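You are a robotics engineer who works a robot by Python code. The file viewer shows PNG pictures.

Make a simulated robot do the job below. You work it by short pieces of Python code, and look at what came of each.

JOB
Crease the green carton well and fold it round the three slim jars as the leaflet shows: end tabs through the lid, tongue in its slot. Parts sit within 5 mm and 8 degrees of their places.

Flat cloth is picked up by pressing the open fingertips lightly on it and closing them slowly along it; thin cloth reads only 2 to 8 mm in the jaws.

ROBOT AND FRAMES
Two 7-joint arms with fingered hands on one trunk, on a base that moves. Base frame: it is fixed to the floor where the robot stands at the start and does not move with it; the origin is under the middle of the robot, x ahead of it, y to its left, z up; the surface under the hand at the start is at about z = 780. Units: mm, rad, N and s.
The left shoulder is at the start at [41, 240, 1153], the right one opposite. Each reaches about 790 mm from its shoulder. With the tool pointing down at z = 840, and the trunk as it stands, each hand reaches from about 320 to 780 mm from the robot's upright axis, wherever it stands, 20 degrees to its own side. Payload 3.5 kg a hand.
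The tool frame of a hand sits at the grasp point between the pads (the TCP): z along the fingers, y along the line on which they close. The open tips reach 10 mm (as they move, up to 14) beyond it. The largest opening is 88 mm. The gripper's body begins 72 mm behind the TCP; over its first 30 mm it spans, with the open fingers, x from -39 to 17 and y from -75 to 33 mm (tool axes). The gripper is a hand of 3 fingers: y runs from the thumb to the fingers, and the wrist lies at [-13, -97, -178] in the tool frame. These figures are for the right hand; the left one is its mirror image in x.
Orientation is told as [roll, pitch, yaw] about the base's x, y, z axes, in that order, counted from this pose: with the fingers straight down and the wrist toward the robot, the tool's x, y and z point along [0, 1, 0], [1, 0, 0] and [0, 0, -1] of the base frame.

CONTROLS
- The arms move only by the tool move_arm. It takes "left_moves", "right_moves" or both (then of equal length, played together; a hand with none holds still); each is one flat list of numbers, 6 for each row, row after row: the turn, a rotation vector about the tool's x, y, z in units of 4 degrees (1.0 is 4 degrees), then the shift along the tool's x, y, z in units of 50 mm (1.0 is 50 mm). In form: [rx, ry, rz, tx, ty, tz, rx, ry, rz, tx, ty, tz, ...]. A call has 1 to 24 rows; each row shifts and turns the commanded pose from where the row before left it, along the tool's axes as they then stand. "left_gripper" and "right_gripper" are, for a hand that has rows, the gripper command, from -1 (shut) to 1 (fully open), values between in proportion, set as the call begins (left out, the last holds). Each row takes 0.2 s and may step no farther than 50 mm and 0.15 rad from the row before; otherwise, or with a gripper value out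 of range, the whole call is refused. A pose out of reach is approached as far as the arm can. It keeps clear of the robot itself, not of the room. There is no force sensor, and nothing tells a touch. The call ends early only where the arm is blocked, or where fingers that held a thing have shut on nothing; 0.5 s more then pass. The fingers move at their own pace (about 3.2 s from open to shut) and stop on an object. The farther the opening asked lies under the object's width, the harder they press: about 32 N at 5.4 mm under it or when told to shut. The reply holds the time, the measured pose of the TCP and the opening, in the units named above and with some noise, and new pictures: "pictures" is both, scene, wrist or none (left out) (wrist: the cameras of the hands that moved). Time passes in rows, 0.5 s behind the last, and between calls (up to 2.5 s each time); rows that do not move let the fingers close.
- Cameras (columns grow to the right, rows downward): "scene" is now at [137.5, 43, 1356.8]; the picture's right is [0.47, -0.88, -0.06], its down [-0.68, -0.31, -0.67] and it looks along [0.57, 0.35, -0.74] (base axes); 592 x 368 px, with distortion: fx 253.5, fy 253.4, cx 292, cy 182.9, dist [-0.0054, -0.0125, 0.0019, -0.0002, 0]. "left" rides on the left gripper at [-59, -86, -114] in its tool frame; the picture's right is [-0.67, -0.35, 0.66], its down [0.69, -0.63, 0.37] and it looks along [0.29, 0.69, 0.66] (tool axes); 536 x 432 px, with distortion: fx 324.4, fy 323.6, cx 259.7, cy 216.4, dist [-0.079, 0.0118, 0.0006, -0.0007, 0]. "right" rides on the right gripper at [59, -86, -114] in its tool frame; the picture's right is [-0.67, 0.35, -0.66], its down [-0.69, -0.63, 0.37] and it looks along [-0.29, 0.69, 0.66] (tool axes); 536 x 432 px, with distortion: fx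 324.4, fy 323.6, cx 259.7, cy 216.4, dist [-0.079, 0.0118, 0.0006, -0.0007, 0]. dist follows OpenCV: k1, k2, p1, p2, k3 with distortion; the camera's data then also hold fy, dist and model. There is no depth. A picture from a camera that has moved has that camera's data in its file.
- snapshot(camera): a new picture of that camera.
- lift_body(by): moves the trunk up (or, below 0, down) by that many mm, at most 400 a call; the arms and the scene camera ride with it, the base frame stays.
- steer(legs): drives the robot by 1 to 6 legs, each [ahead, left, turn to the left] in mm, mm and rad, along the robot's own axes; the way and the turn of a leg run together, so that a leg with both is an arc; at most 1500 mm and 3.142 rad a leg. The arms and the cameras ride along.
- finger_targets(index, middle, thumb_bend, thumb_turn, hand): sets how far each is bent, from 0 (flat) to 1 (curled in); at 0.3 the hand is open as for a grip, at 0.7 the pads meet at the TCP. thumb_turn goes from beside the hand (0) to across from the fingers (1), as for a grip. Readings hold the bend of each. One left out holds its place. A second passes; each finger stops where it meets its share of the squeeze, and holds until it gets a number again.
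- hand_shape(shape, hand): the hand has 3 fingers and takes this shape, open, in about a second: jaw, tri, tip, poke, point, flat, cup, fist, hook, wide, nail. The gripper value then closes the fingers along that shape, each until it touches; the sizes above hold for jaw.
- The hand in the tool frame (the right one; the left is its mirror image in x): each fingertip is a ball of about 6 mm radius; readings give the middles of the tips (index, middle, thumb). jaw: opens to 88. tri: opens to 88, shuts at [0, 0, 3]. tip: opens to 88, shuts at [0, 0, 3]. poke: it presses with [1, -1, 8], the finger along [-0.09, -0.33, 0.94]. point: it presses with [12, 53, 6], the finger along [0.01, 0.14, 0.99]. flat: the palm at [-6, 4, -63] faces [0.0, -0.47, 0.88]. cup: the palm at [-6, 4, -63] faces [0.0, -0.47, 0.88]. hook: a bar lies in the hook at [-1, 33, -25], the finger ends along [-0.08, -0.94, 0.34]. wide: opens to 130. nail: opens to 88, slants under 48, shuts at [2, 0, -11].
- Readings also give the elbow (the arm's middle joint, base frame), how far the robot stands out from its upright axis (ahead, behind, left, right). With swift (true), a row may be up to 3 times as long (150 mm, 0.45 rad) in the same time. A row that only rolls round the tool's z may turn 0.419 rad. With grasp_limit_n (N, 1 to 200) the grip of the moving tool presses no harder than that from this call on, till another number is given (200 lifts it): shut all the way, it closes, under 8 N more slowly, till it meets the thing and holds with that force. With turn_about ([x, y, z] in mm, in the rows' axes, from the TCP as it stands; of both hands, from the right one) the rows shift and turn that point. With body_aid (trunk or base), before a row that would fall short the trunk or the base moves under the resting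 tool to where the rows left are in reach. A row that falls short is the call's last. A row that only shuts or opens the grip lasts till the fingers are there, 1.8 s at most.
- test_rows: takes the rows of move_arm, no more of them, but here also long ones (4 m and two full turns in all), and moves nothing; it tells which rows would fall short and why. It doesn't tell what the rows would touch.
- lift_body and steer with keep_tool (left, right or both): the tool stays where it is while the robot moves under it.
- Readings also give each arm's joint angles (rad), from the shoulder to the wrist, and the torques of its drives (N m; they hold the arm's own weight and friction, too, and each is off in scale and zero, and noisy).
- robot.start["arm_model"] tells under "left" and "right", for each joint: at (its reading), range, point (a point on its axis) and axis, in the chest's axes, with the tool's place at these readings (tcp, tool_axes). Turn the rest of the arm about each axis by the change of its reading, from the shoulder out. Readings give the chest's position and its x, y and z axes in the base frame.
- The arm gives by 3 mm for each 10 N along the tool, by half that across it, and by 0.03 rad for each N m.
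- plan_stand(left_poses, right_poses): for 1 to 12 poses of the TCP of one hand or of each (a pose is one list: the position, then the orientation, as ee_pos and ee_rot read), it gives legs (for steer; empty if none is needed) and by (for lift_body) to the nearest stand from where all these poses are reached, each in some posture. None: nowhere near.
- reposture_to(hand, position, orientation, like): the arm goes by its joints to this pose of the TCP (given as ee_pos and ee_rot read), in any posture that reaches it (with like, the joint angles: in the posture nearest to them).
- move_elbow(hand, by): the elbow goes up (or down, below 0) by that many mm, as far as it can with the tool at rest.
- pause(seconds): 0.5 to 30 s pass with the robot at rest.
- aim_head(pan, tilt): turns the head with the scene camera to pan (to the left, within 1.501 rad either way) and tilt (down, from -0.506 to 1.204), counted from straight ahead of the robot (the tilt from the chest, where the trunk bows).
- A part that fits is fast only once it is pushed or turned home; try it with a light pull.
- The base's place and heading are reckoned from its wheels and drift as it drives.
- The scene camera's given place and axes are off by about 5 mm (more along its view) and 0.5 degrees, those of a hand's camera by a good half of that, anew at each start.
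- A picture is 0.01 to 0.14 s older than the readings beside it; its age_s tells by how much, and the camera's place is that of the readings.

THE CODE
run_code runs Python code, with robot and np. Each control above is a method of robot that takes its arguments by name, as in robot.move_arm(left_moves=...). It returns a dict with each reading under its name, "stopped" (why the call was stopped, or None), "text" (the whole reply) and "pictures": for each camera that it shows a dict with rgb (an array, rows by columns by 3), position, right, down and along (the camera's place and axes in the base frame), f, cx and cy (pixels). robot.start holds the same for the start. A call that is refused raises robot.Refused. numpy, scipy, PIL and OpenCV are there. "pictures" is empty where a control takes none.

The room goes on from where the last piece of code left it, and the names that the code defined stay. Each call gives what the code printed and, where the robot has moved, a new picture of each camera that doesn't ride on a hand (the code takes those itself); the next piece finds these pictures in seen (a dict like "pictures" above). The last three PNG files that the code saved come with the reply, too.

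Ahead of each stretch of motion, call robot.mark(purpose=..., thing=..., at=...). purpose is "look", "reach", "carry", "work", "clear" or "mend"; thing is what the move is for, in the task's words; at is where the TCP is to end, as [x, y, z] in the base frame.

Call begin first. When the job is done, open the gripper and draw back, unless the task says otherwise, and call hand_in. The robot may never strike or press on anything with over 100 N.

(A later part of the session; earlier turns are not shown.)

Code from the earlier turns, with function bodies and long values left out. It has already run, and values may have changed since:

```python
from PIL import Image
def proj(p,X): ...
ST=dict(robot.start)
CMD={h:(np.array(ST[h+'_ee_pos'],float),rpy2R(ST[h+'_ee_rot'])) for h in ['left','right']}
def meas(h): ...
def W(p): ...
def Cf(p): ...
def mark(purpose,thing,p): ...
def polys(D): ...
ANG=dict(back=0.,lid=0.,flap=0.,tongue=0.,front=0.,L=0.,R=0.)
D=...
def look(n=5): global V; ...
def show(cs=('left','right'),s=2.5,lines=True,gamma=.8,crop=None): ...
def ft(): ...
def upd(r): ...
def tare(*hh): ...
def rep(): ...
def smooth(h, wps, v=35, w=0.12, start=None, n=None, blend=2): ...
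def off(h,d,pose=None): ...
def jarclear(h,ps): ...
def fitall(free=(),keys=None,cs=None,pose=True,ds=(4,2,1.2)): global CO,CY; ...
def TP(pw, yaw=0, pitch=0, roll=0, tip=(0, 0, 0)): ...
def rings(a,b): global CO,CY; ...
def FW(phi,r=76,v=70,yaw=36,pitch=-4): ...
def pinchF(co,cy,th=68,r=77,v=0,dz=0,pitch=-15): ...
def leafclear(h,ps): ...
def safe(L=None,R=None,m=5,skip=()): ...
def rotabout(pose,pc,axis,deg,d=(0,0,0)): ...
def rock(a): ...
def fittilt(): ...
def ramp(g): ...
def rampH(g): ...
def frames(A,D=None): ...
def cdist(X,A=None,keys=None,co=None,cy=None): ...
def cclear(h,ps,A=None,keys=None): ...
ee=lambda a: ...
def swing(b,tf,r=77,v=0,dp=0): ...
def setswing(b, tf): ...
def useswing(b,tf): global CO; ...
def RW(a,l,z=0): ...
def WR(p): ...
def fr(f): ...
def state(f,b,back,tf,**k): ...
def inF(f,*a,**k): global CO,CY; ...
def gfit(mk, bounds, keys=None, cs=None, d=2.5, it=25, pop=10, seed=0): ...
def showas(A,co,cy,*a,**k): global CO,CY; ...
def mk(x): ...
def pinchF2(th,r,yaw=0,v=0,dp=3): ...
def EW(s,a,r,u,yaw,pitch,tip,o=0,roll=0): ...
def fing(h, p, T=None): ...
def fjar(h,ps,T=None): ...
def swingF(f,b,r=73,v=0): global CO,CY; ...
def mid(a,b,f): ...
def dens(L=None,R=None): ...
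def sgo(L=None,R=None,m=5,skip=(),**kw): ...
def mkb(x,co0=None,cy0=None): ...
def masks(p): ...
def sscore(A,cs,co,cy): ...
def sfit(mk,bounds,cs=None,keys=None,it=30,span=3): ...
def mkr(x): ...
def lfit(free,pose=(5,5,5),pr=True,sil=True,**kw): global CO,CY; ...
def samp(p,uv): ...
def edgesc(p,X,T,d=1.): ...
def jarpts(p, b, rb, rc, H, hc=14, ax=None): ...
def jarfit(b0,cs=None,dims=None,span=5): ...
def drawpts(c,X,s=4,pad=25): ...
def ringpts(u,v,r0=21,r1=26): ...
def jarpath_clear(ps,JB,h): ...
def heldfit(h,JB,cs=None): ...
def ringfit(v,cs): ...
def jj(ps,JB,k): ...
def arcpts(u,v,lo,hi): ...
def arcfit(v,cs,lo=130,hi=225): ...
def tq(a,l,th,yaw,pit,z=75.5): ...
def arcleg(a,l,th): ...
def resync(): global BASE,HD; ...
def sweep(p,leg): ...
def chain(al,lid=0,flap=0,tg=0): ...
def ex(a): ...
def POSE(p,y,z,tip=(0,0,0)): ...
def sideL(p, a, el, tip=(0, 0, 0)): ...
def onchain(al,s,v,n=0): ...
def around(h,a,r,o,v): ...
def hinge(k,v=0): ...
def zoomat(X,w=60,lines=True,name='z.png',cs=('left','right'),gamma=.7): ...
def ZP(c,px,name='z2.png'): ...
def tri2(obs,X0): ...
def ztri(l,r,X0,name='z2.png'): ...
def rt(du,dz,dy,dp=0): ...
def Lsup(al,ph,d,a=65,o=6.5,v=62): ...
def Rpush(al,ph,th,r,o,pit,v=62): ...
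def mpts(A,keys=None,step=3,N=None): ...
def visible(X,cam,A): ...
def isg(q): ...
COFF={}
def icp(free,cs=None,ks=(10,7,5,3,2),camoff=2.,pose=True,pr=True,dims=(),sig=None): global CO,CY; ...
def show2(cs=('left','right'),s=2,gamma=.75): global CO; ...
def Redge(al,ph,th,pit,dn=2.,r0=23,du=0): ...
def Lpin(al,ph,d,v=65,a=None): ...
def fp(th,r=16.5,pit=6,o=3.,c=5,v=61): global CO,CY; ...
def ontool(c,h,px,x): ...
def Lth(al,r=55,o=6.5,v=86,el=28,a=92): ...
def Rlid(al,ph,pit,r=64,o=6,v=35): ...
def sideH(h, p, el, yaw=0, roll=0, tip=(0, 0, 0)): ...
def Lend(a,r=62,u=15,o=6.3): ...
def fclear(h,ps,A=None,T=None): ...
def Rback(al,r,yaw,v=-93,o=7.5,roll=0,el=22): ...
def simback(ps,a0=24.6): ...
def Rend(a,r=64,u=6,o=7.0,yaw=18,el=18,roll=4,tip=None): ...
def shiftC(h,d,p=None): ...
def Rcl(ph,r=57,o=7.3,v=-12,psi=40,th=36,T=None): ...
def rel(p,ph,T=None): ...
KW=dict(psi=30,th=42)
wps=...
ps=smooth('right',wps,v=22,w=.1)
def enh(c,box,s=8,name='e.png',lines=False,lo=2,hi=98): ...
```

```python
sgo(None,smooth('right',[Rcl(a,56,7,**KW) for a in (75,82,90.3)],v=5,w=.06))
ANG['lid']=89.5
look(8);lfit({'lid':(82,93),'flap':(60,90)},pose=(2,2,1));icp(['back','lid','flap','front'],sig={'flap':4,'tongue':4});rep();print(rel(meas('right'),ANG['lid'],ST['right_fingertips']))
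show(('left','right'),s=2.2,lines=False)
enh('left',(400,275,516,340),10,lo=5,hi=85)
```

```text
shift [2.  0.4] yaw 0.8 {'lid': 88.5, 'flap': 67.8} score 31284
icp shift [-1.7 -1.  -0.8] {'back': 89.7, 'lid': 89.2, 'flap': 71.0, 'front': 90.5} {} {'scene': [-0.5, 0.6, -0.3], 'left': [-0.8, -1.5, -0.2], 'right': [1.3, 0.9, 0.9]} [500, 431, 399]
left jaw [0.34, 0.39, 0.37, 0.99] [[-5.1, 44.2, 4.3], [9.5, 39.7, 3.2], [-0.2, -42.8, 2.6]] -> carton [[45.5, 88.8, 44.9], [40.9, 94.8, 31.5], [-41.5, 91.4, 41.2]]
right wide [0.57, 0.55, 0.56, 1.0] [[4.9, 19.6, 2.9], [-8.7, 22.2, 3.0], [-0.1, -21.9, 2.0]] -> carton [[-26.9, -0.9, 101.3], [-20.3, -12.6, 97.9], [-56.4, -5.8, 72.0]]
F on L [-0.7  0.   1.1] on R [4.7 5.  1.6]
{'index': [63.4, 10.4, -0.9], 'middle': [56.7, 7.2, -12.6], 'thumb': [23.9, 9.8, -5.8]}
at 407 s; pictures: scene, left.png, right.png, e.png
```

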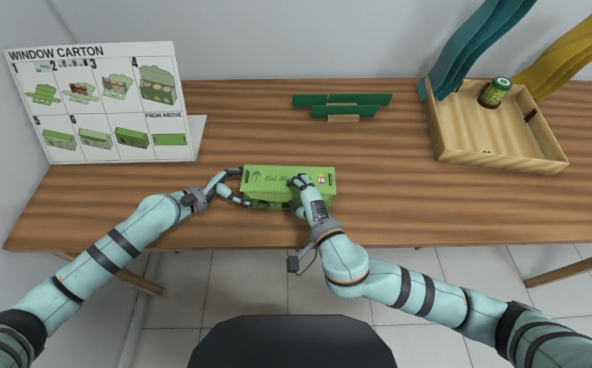

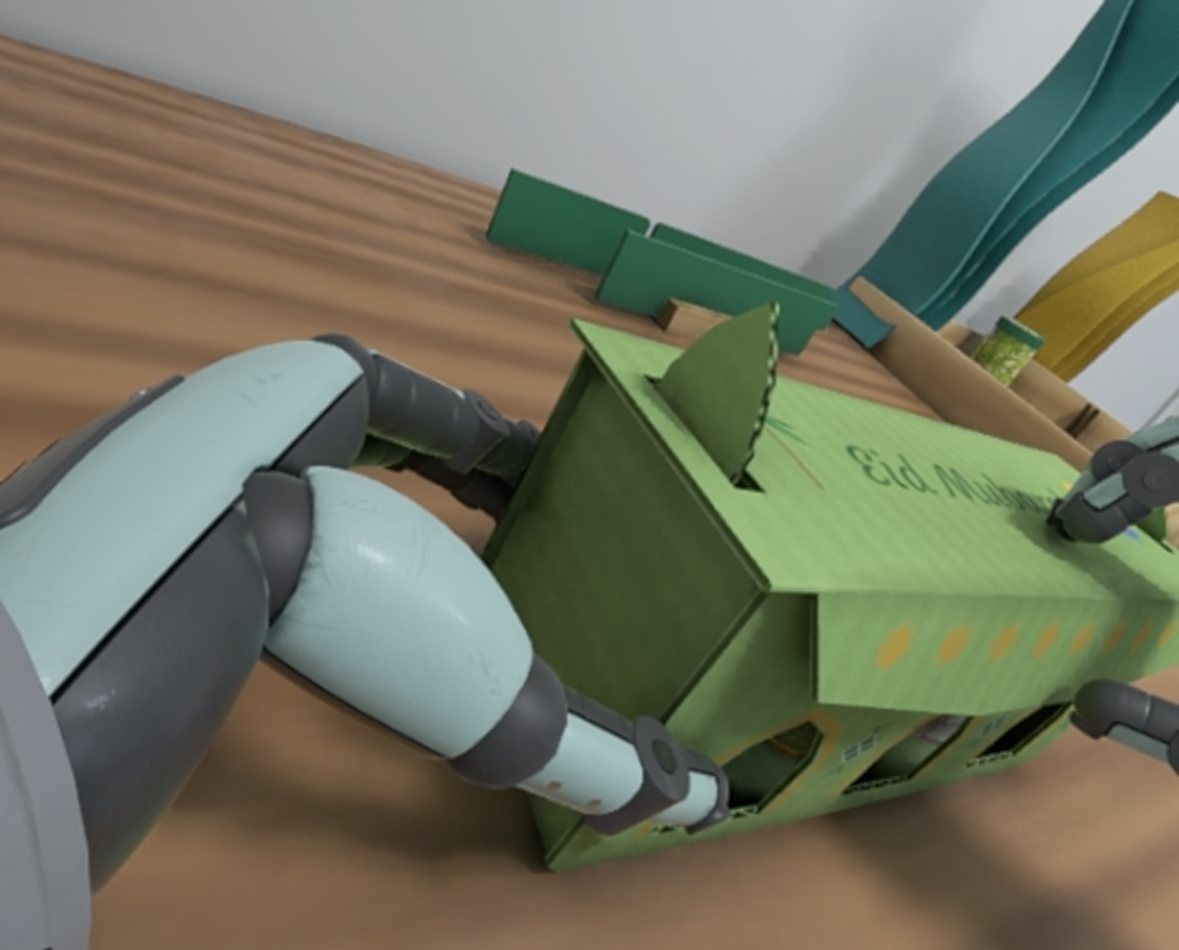

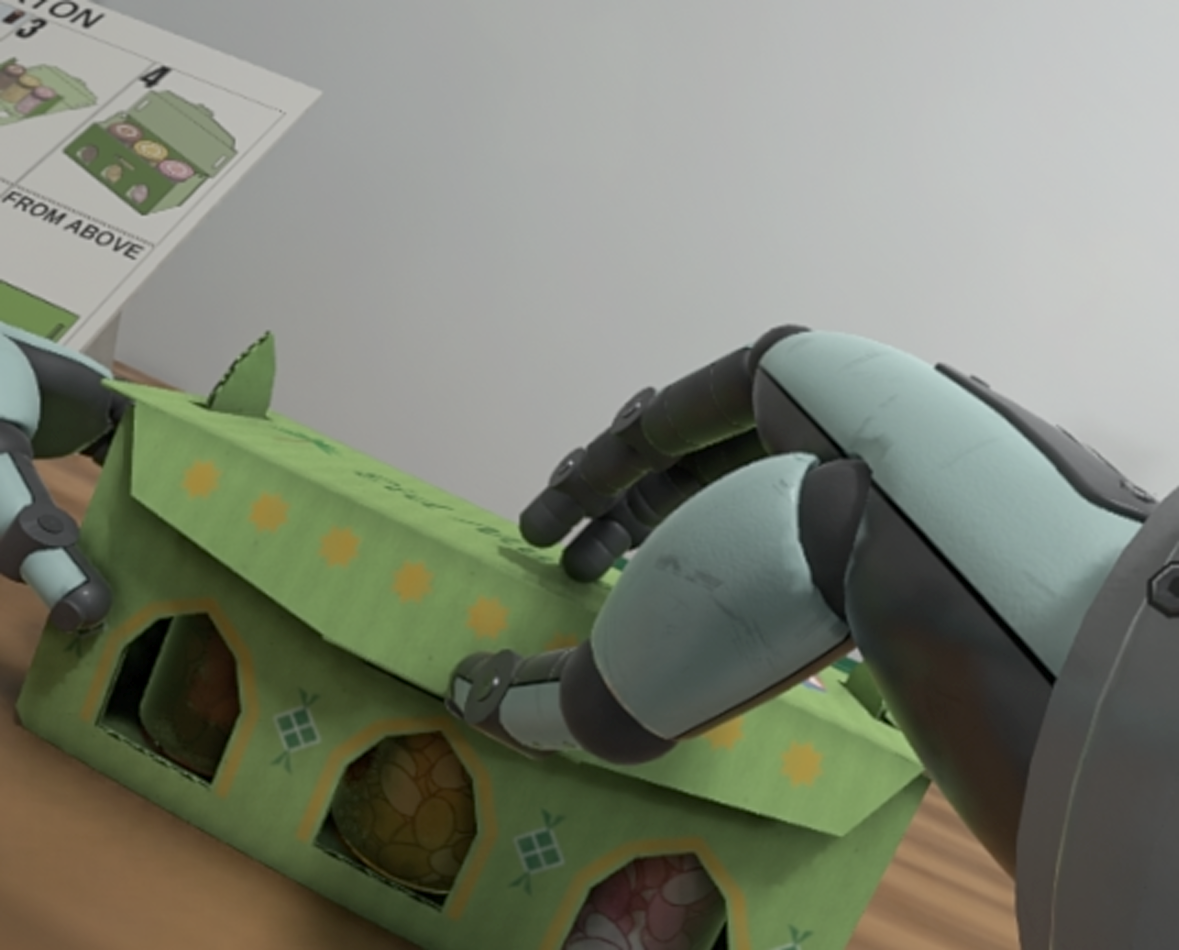

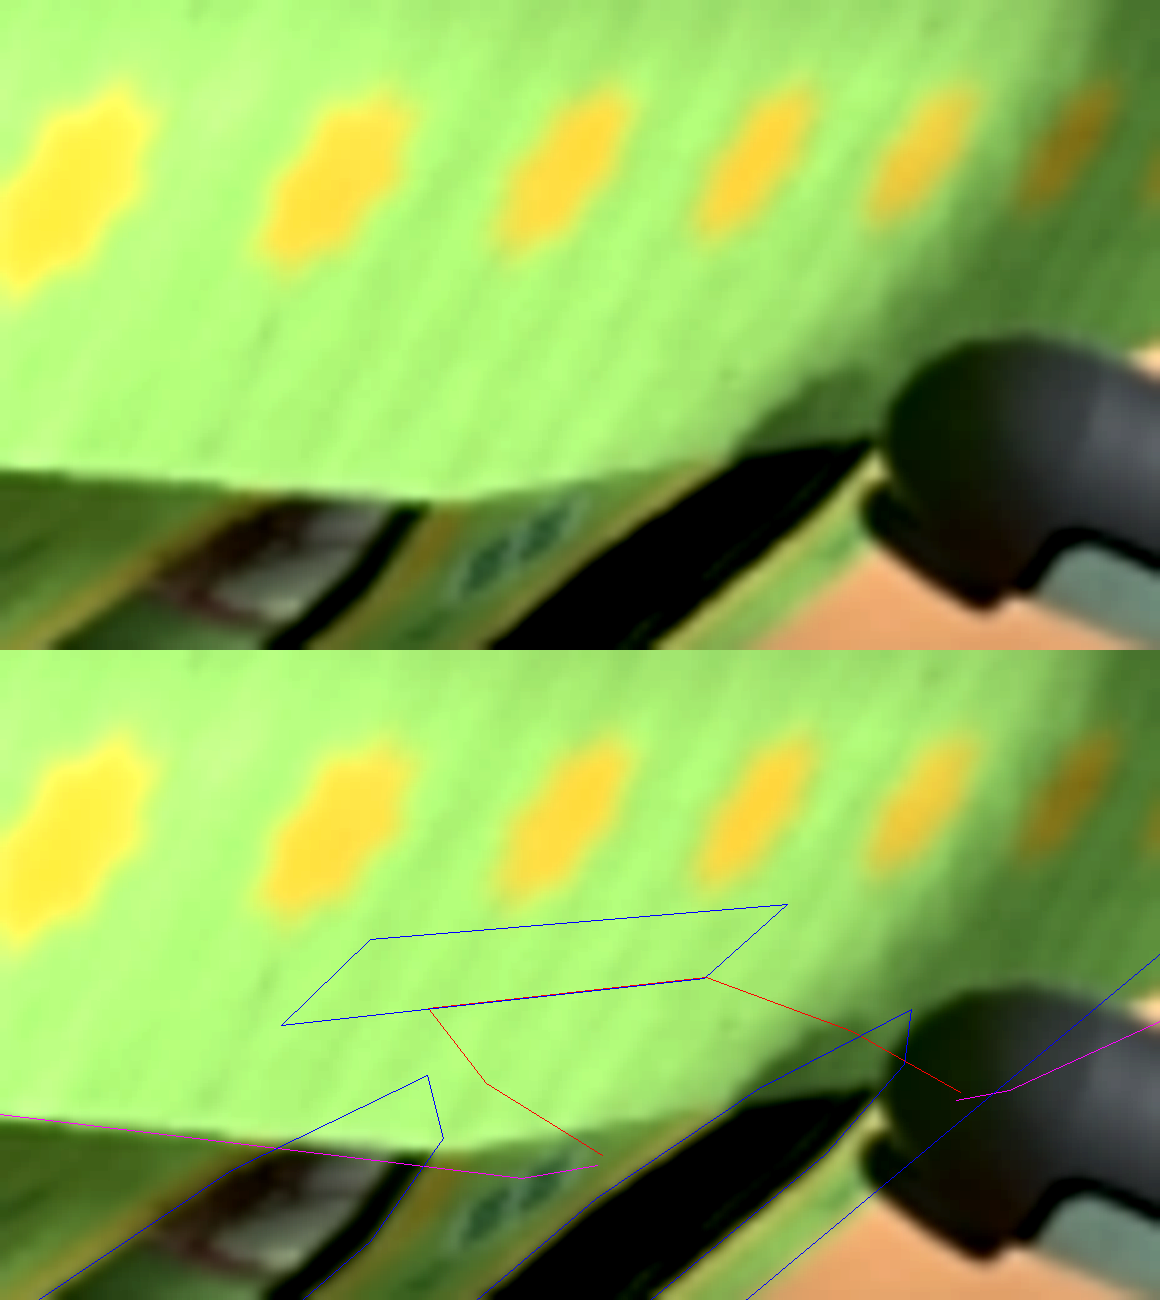

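```python
mark('work','tongue of the green carton',shiftC('right',[10.5,0,-.7])[0]);tare()
sgo(None,smooth('right',[shiftC('right',[6,0,-.7])],n=4))
ANG['flap']=78
look(8);lfit({'flap':(65,92)},pose=(1,1,.5));icp(['back','lid','flap','front'],sig={'flap':4,'tongue':4});rep();print(rel(meas('right'),ANG['lid'],ST['right_fingertips']))
show(('left','right'),s=2.2,lines=False)
enh('right',(130,275,246,340),10,lo=2,hi=70)
```

```text
shift [-1.2  0. ] yaw -0.2 {'flap': 66.8} score 31800
icp shift [ 0.9 -0.1  0.2] {'back': 89.5, 'lid': 90.8, 'flap': 72.0, 'front': 90.4} {} {'scene': [-0.6, 0.7, -0.4], 'left': [-0.4, -1.7, -0.3], 'right': [1.0, 1.0, 0.2]} [535, 427, 398]
left jaw [0.34, 0.39, 0.37, 0.99] [[-5.1, 44.2, 4.3], [9.5, 39.7, 3.2], [-0.2, -42.8, 2.6]] -> carton [[45.6, 88.9, 44.9], [41.0, 94.9, 31.5], [-41.4, 91.4, 41.2]]
right wide [0.57, 0.58, 0.56, 1.0] [[4.9, 19.6, 2.9], [-9.2, 18.9, 3.7], [-0.1, -21.9, 2.0]] -> carton [[-20.8, -0.3, 101.7], [-16.1, -12.1, 95.5], [-50.1, -5.1, 72.2]]
F on L [ 2.9 -0.8 -1.9] on R [-0.8 -0.4  2.1]
{'index': [57.3, 12.3, -0.3], 'middle': [52.6, 6.1, -12.1], 'thumb': [19.7, 5.7, -5.1]}
at 408 s; pictures: scene, left.png, right.png, e.png
```

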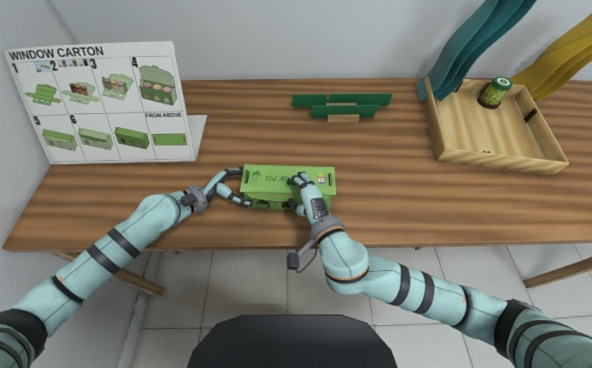

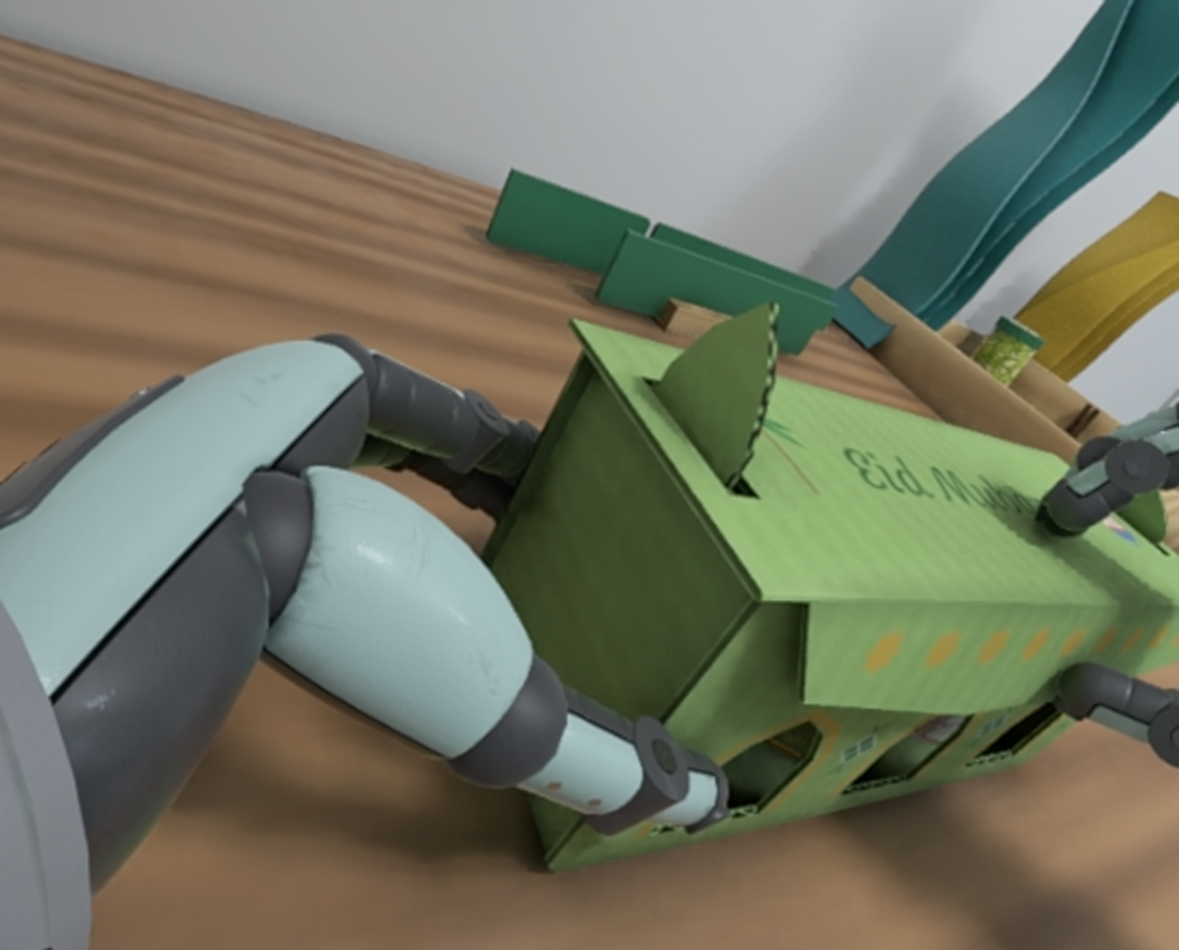

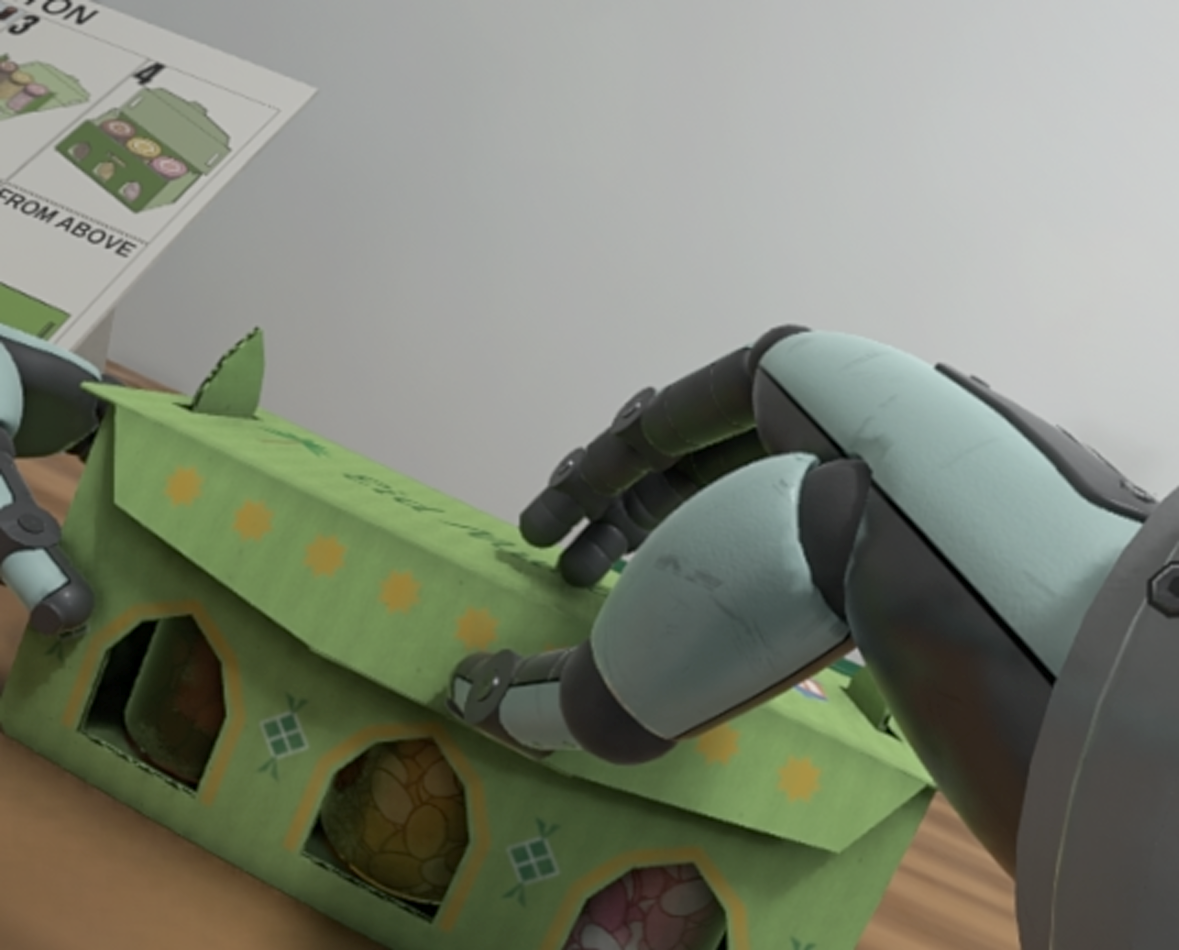

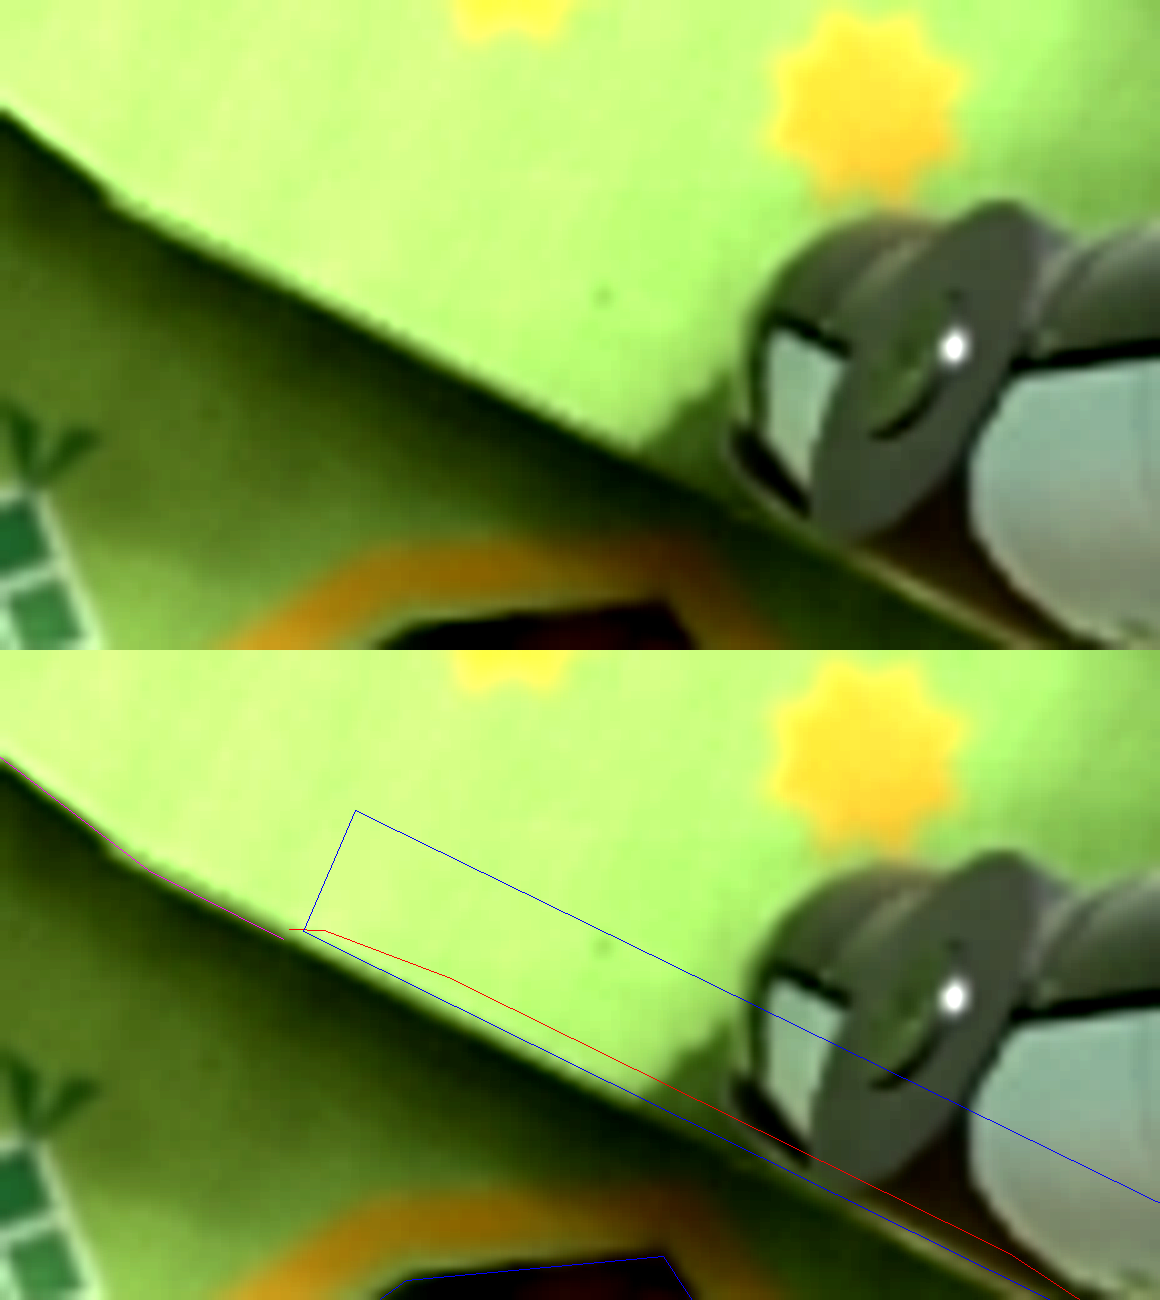

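```python
V1=dict(V);tare()
sgo(None,smooth('right',[shiftC('right',[3,0,0.3])],n=2))
ANG['flap']=79
look(8);lfit({'flap':(65,92)},pose=(1,1,.5));icp(['back','lid','flap','front'],sig={'flap':4,'tongue':4});rep();print(rel(meas('right'),ANG['lid'],ST['right_fingertips']))
show(('left','right'),s=2.2,lines=False)
enh('right',(130,275,246,340),10,lo=2,hi=70)
```

```text
shift [1.2 0.6] yaw 0.8 {'flap': 86.1} score 30167
icp shift [-1.4 -0.6 -0.8] {'back': 89.7, 'lid': 90.7, 'flap': 82.9, 'front': 90.4} {} {'scene': [-0.8, 0.7, -0.3], 'left': [-0.3, -1.4, -0.2], 'right': [1.0, 0.7, 1.1]} [544, 453, 414]
left jaw [0.34, 0.39, 0.37, 0.99] [[-5.1, 44.2, 4.3], [9.5, 39.7, 3.2], [-0.2, -42.8, 2.6]] -> carton [[45.9, 89.0, 44.9], [41.3, 95.0, 31.5], [-41.2, 91.6, 41.2]]
right wide [0.57, 0.57, 0.56, 1.0] [[4.9, 19.6, 2.9], [-10.1, 22.0, 2.5], [-0.1, -21.9, 2.0]] -> carton [[-19.2, -1.9, 102.3], [-12.6, -15.0, 98.7], [-48.6, -6.6, 73.0]]
F on L [-3.5  2.   2. ] on R [-1.4 -0.5 -1.3]
{'index': [55.4, 13.0, -1.9], 'middle': [48.8, 9.3, -15.0], 'thumb': [17.2, 7.7, -6.6]}
at 409 s; pictures: scene, left.png, right.png, e.png
```

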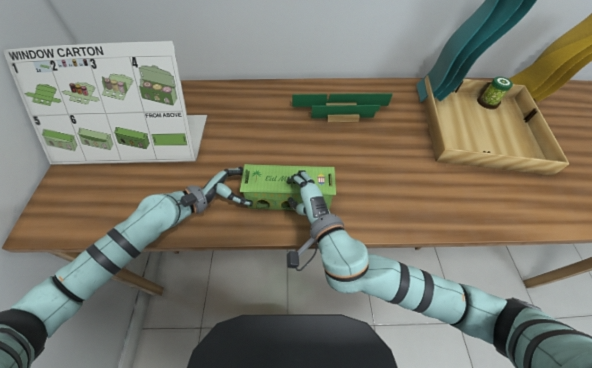

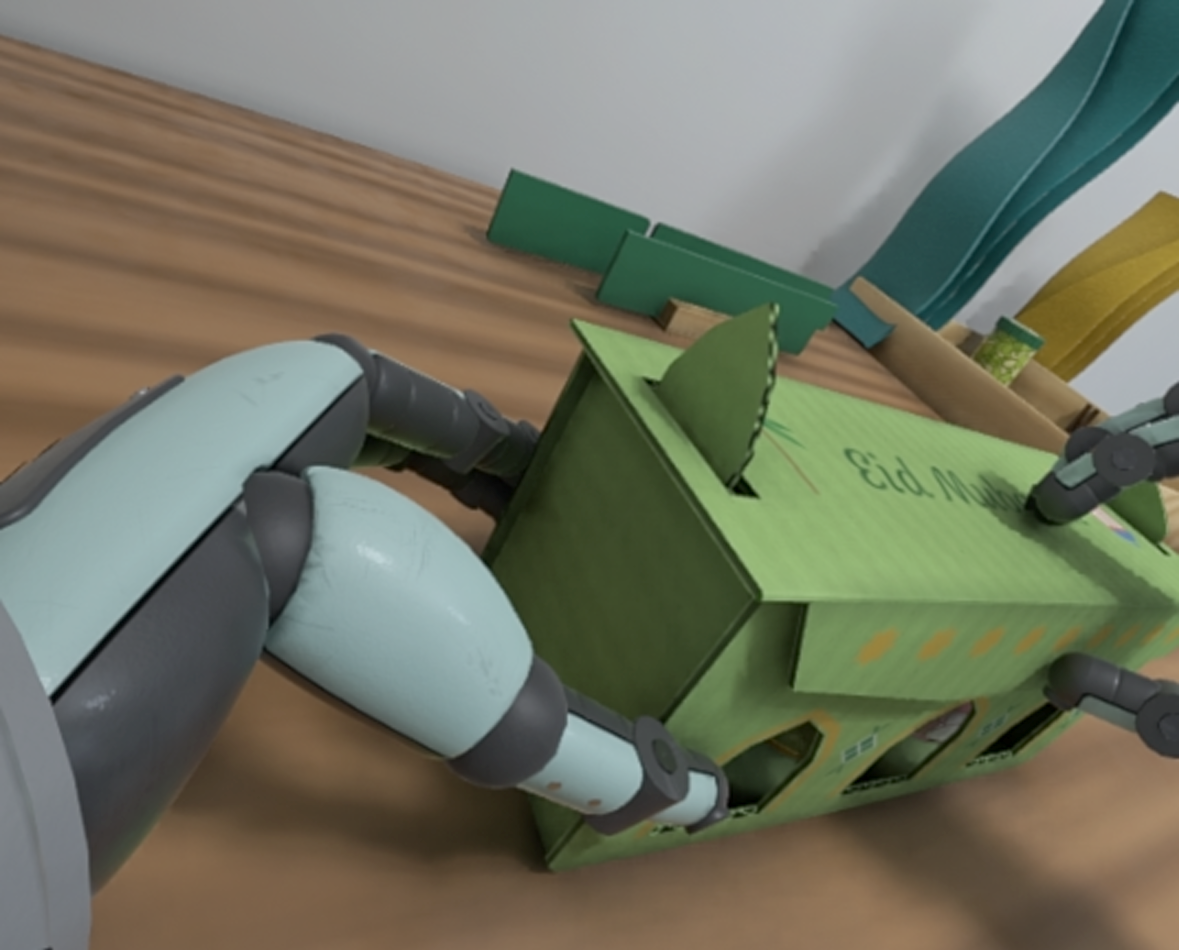

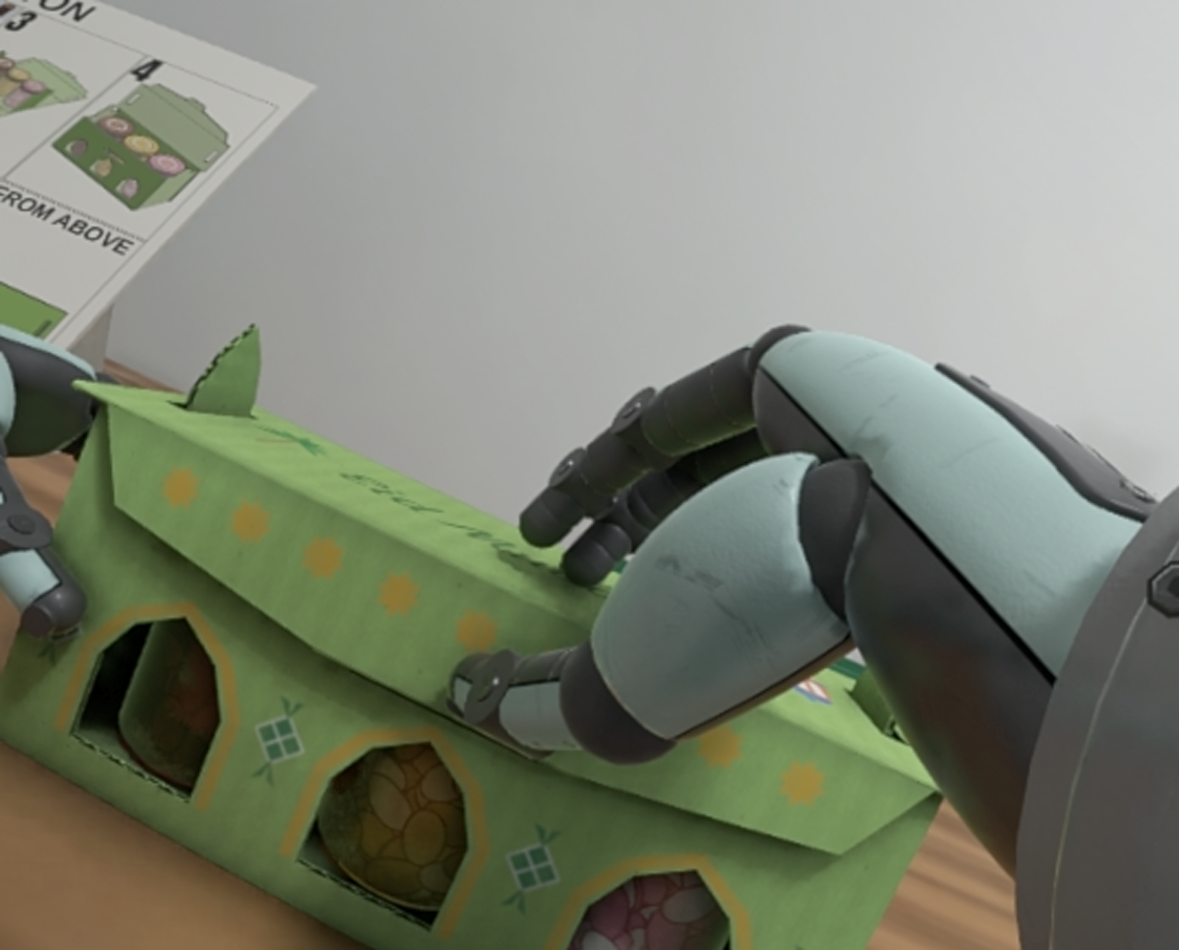

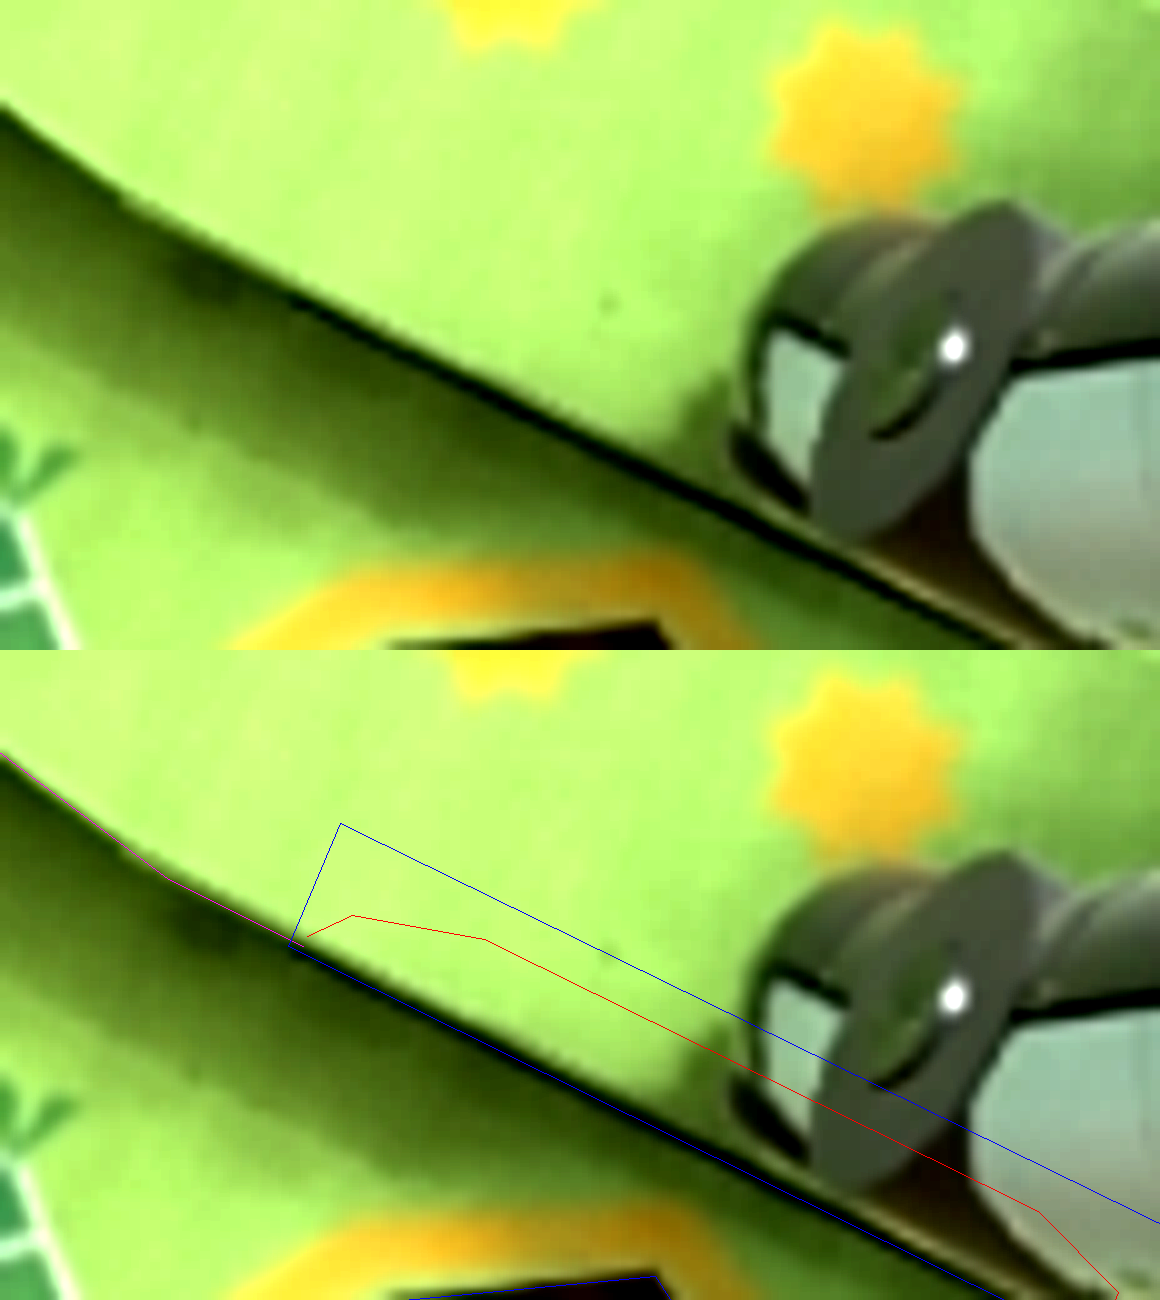

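```python
tare()
sgo(None,smooth('right',[shiftC('right',[3,0,-.5])],n=2))
ANG['flap']=90
look(8);icp(['back','lid','flap','front'],sig={'flap':6,'tongue':4});rep();print(rel(meas('right'),ANG['lid'],ST['right_fingertips']))
show(('left','right'),s=2.2,lines=False)
enh('right',(130,275,246,340),10,lo=2,hi=70)
```

```text
icp shift [-0.2 -0.1  0. ] {'back': 89.7, 'lid': 90.7, 'flap': 83.1, 'front': 90.4} {} {'scene': [-0.6, 0.8, -0.3], 'left': [0.0, -1.4, -0.2], 'right': [0.6, 0.6, 0.5]} [542, 451, 410]
left jaw [0.34, 0.39, 0.37, 0.99] [[-5.1, 44.2, 4.3], [9.5, 39.7, 3.2], [-0.2, -42.8, 2.6]] -> carton [[46.1, 89.1, 45.0], [41.5, 95.0, 31.6], [-40.9, 91.7, 41.3]]
right wide [0.57, 0.56, 0.56, 1.0] [[4.9, 19.6, 2.9], [-9.8, 21.8, 3.7], [-0.1, -21.9, 2.0]] -> carton [[-16.0, 0.5, 100.6], [-8.9, -11.8, 96.1], [-45.4, -4.2, 71.3]]
F on L [ 1.2  0.3 -0.6] on R [-0.   0.1 -0.5]
{'index': [52.2, 11.2, 0.5], 'middle': [45.2, 6.7, -11.8], 'thumb': [18.5, 4.4, -4.2]}
at 409 s; pictures: scene, left.png, right.png, e.png
```

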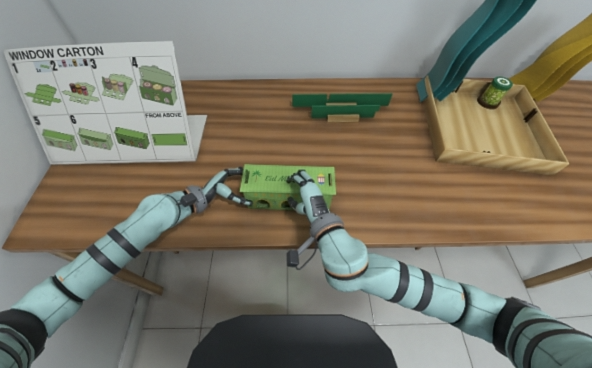

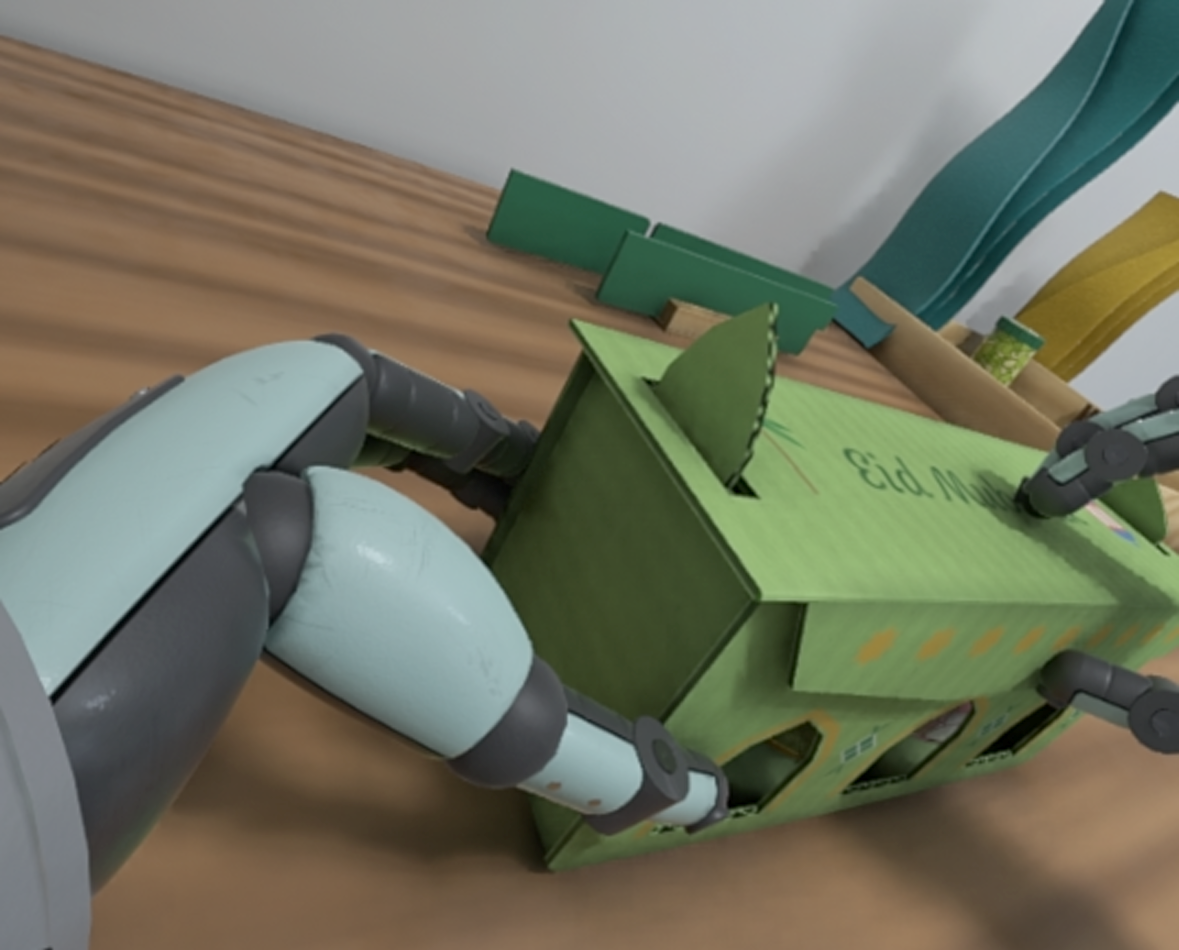

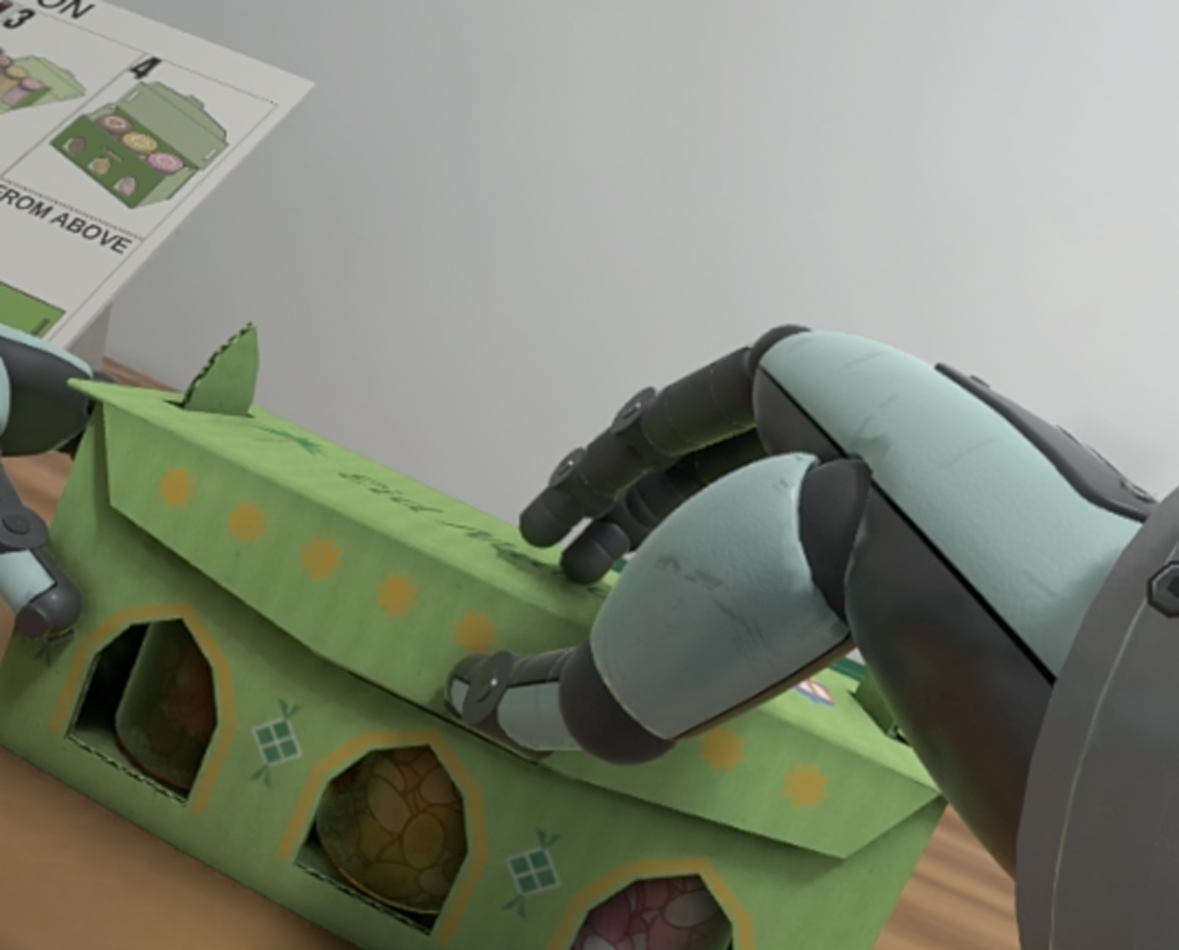

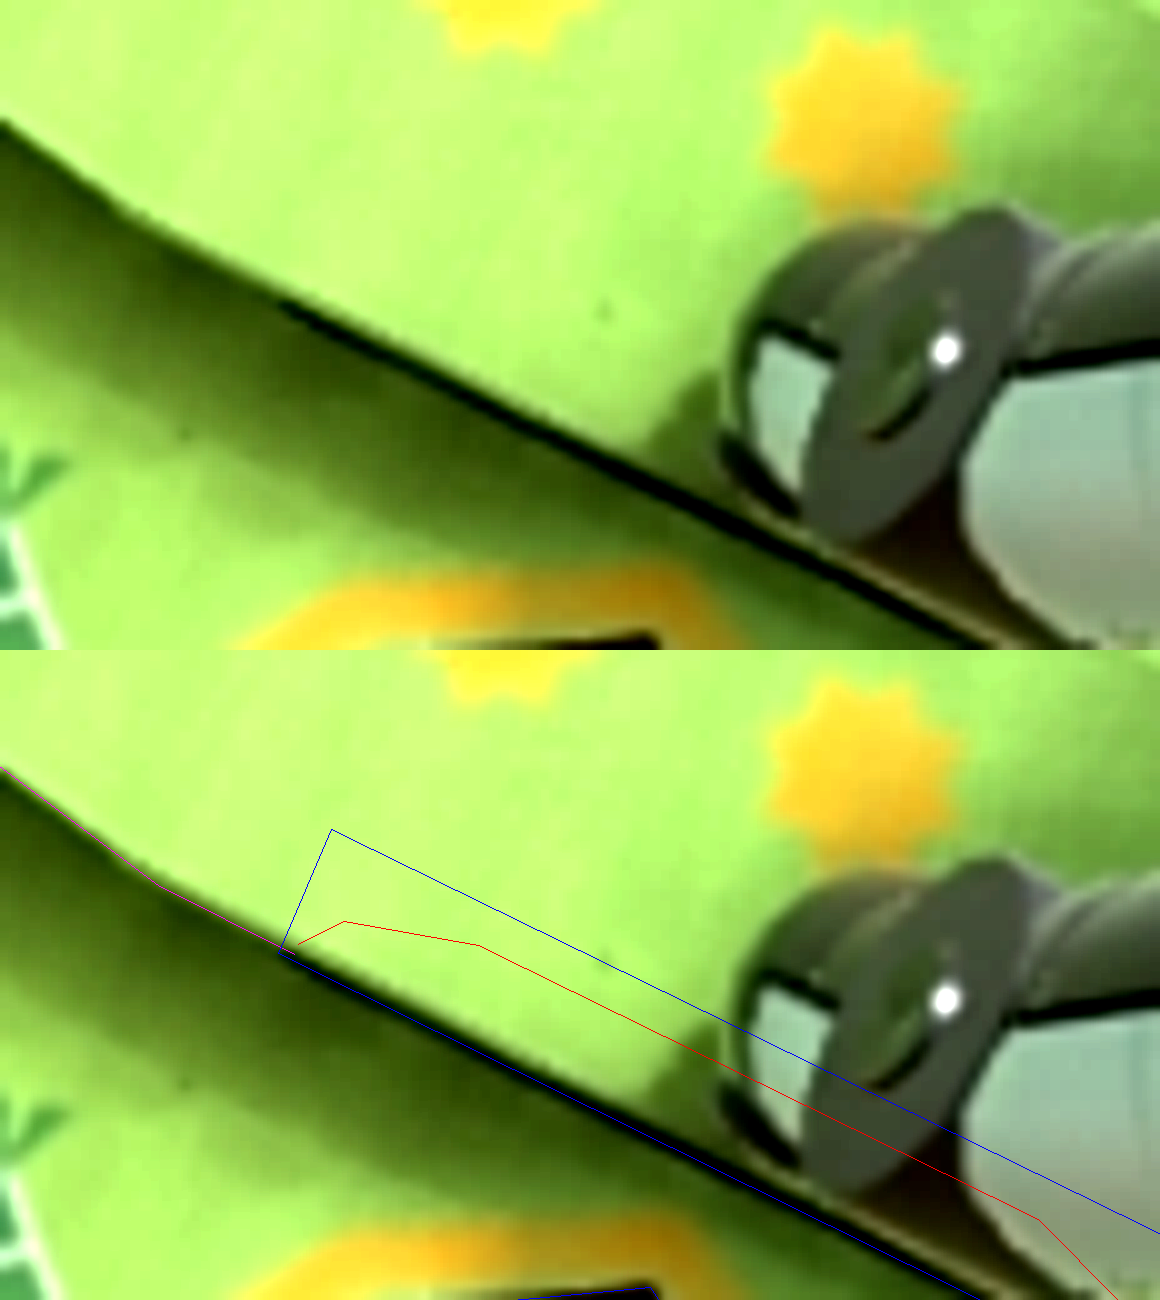

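```python
sgo(None,smooth('right',[shiftC('right',[2.5,0,0])],n=2))
ANG['flap']=88
look(8);icp(['back','lid','flap','front'],sig={'flap':6,'tongue':4});rep();print(rel(meas('right'),ANG['lid'],ST['right_fingertips']),rel(CMD['right'],ANG['lid']))
show(('left','right'),s=2.2,lines=False)
enh('right',(130,275,246,340),10,lo=2,hi=70)
```

```text
icp shift [1.3 0.6 0.3] {'back': 89.7, 'lid': 90.7, 'flap': 86.2, 'front': 90.4} {} {'scene': [-0.8, 0.5, -0.4], 'left': [-0.7, -1.1, 0.9], 'right': [1.5, 0.6, 1.3]} [538, 454, 404]
left jaw [0.33, 0.39, 0.37, 0.99] [[-4.3, 44.2, 4.1], [9.5, 39.7, 3.2], [0.3, -42.0, 2.3]] -> carton [[45.4, 88.8, 44.4], [40.8, 94.4, 31.7], [-40.9, 91.8, 40.8]]
right wide [0.57, 0.56, 0.56, 1.0] [[4.9, 19.6, 2.9], [-8.7, 20.9, 3.6], [0.1, -21.9, 2.9]] -> carton [[-15.9, -1.3, 101.9], [-10.0, -12.7, 97.2], [-45.0, -5.3, 72.1]]
F on L [ 3.8 -1.1 -1.8] on R [-2.2 -0.6  0.3]
{'index': [52.1, 12.5, -1.3], 'middle': [46.2, 7.8, -12.7], 'thumb': [17.4, 5.0, -5.3]} {'index': [48.4, 11.2, 0.6], 'middle': [42.9, 6.1, -11.7], 'thumb': [18.0, 1.7, -4.0]}
at 410 s; pictures: scene, left.png, right.png, e.png
```

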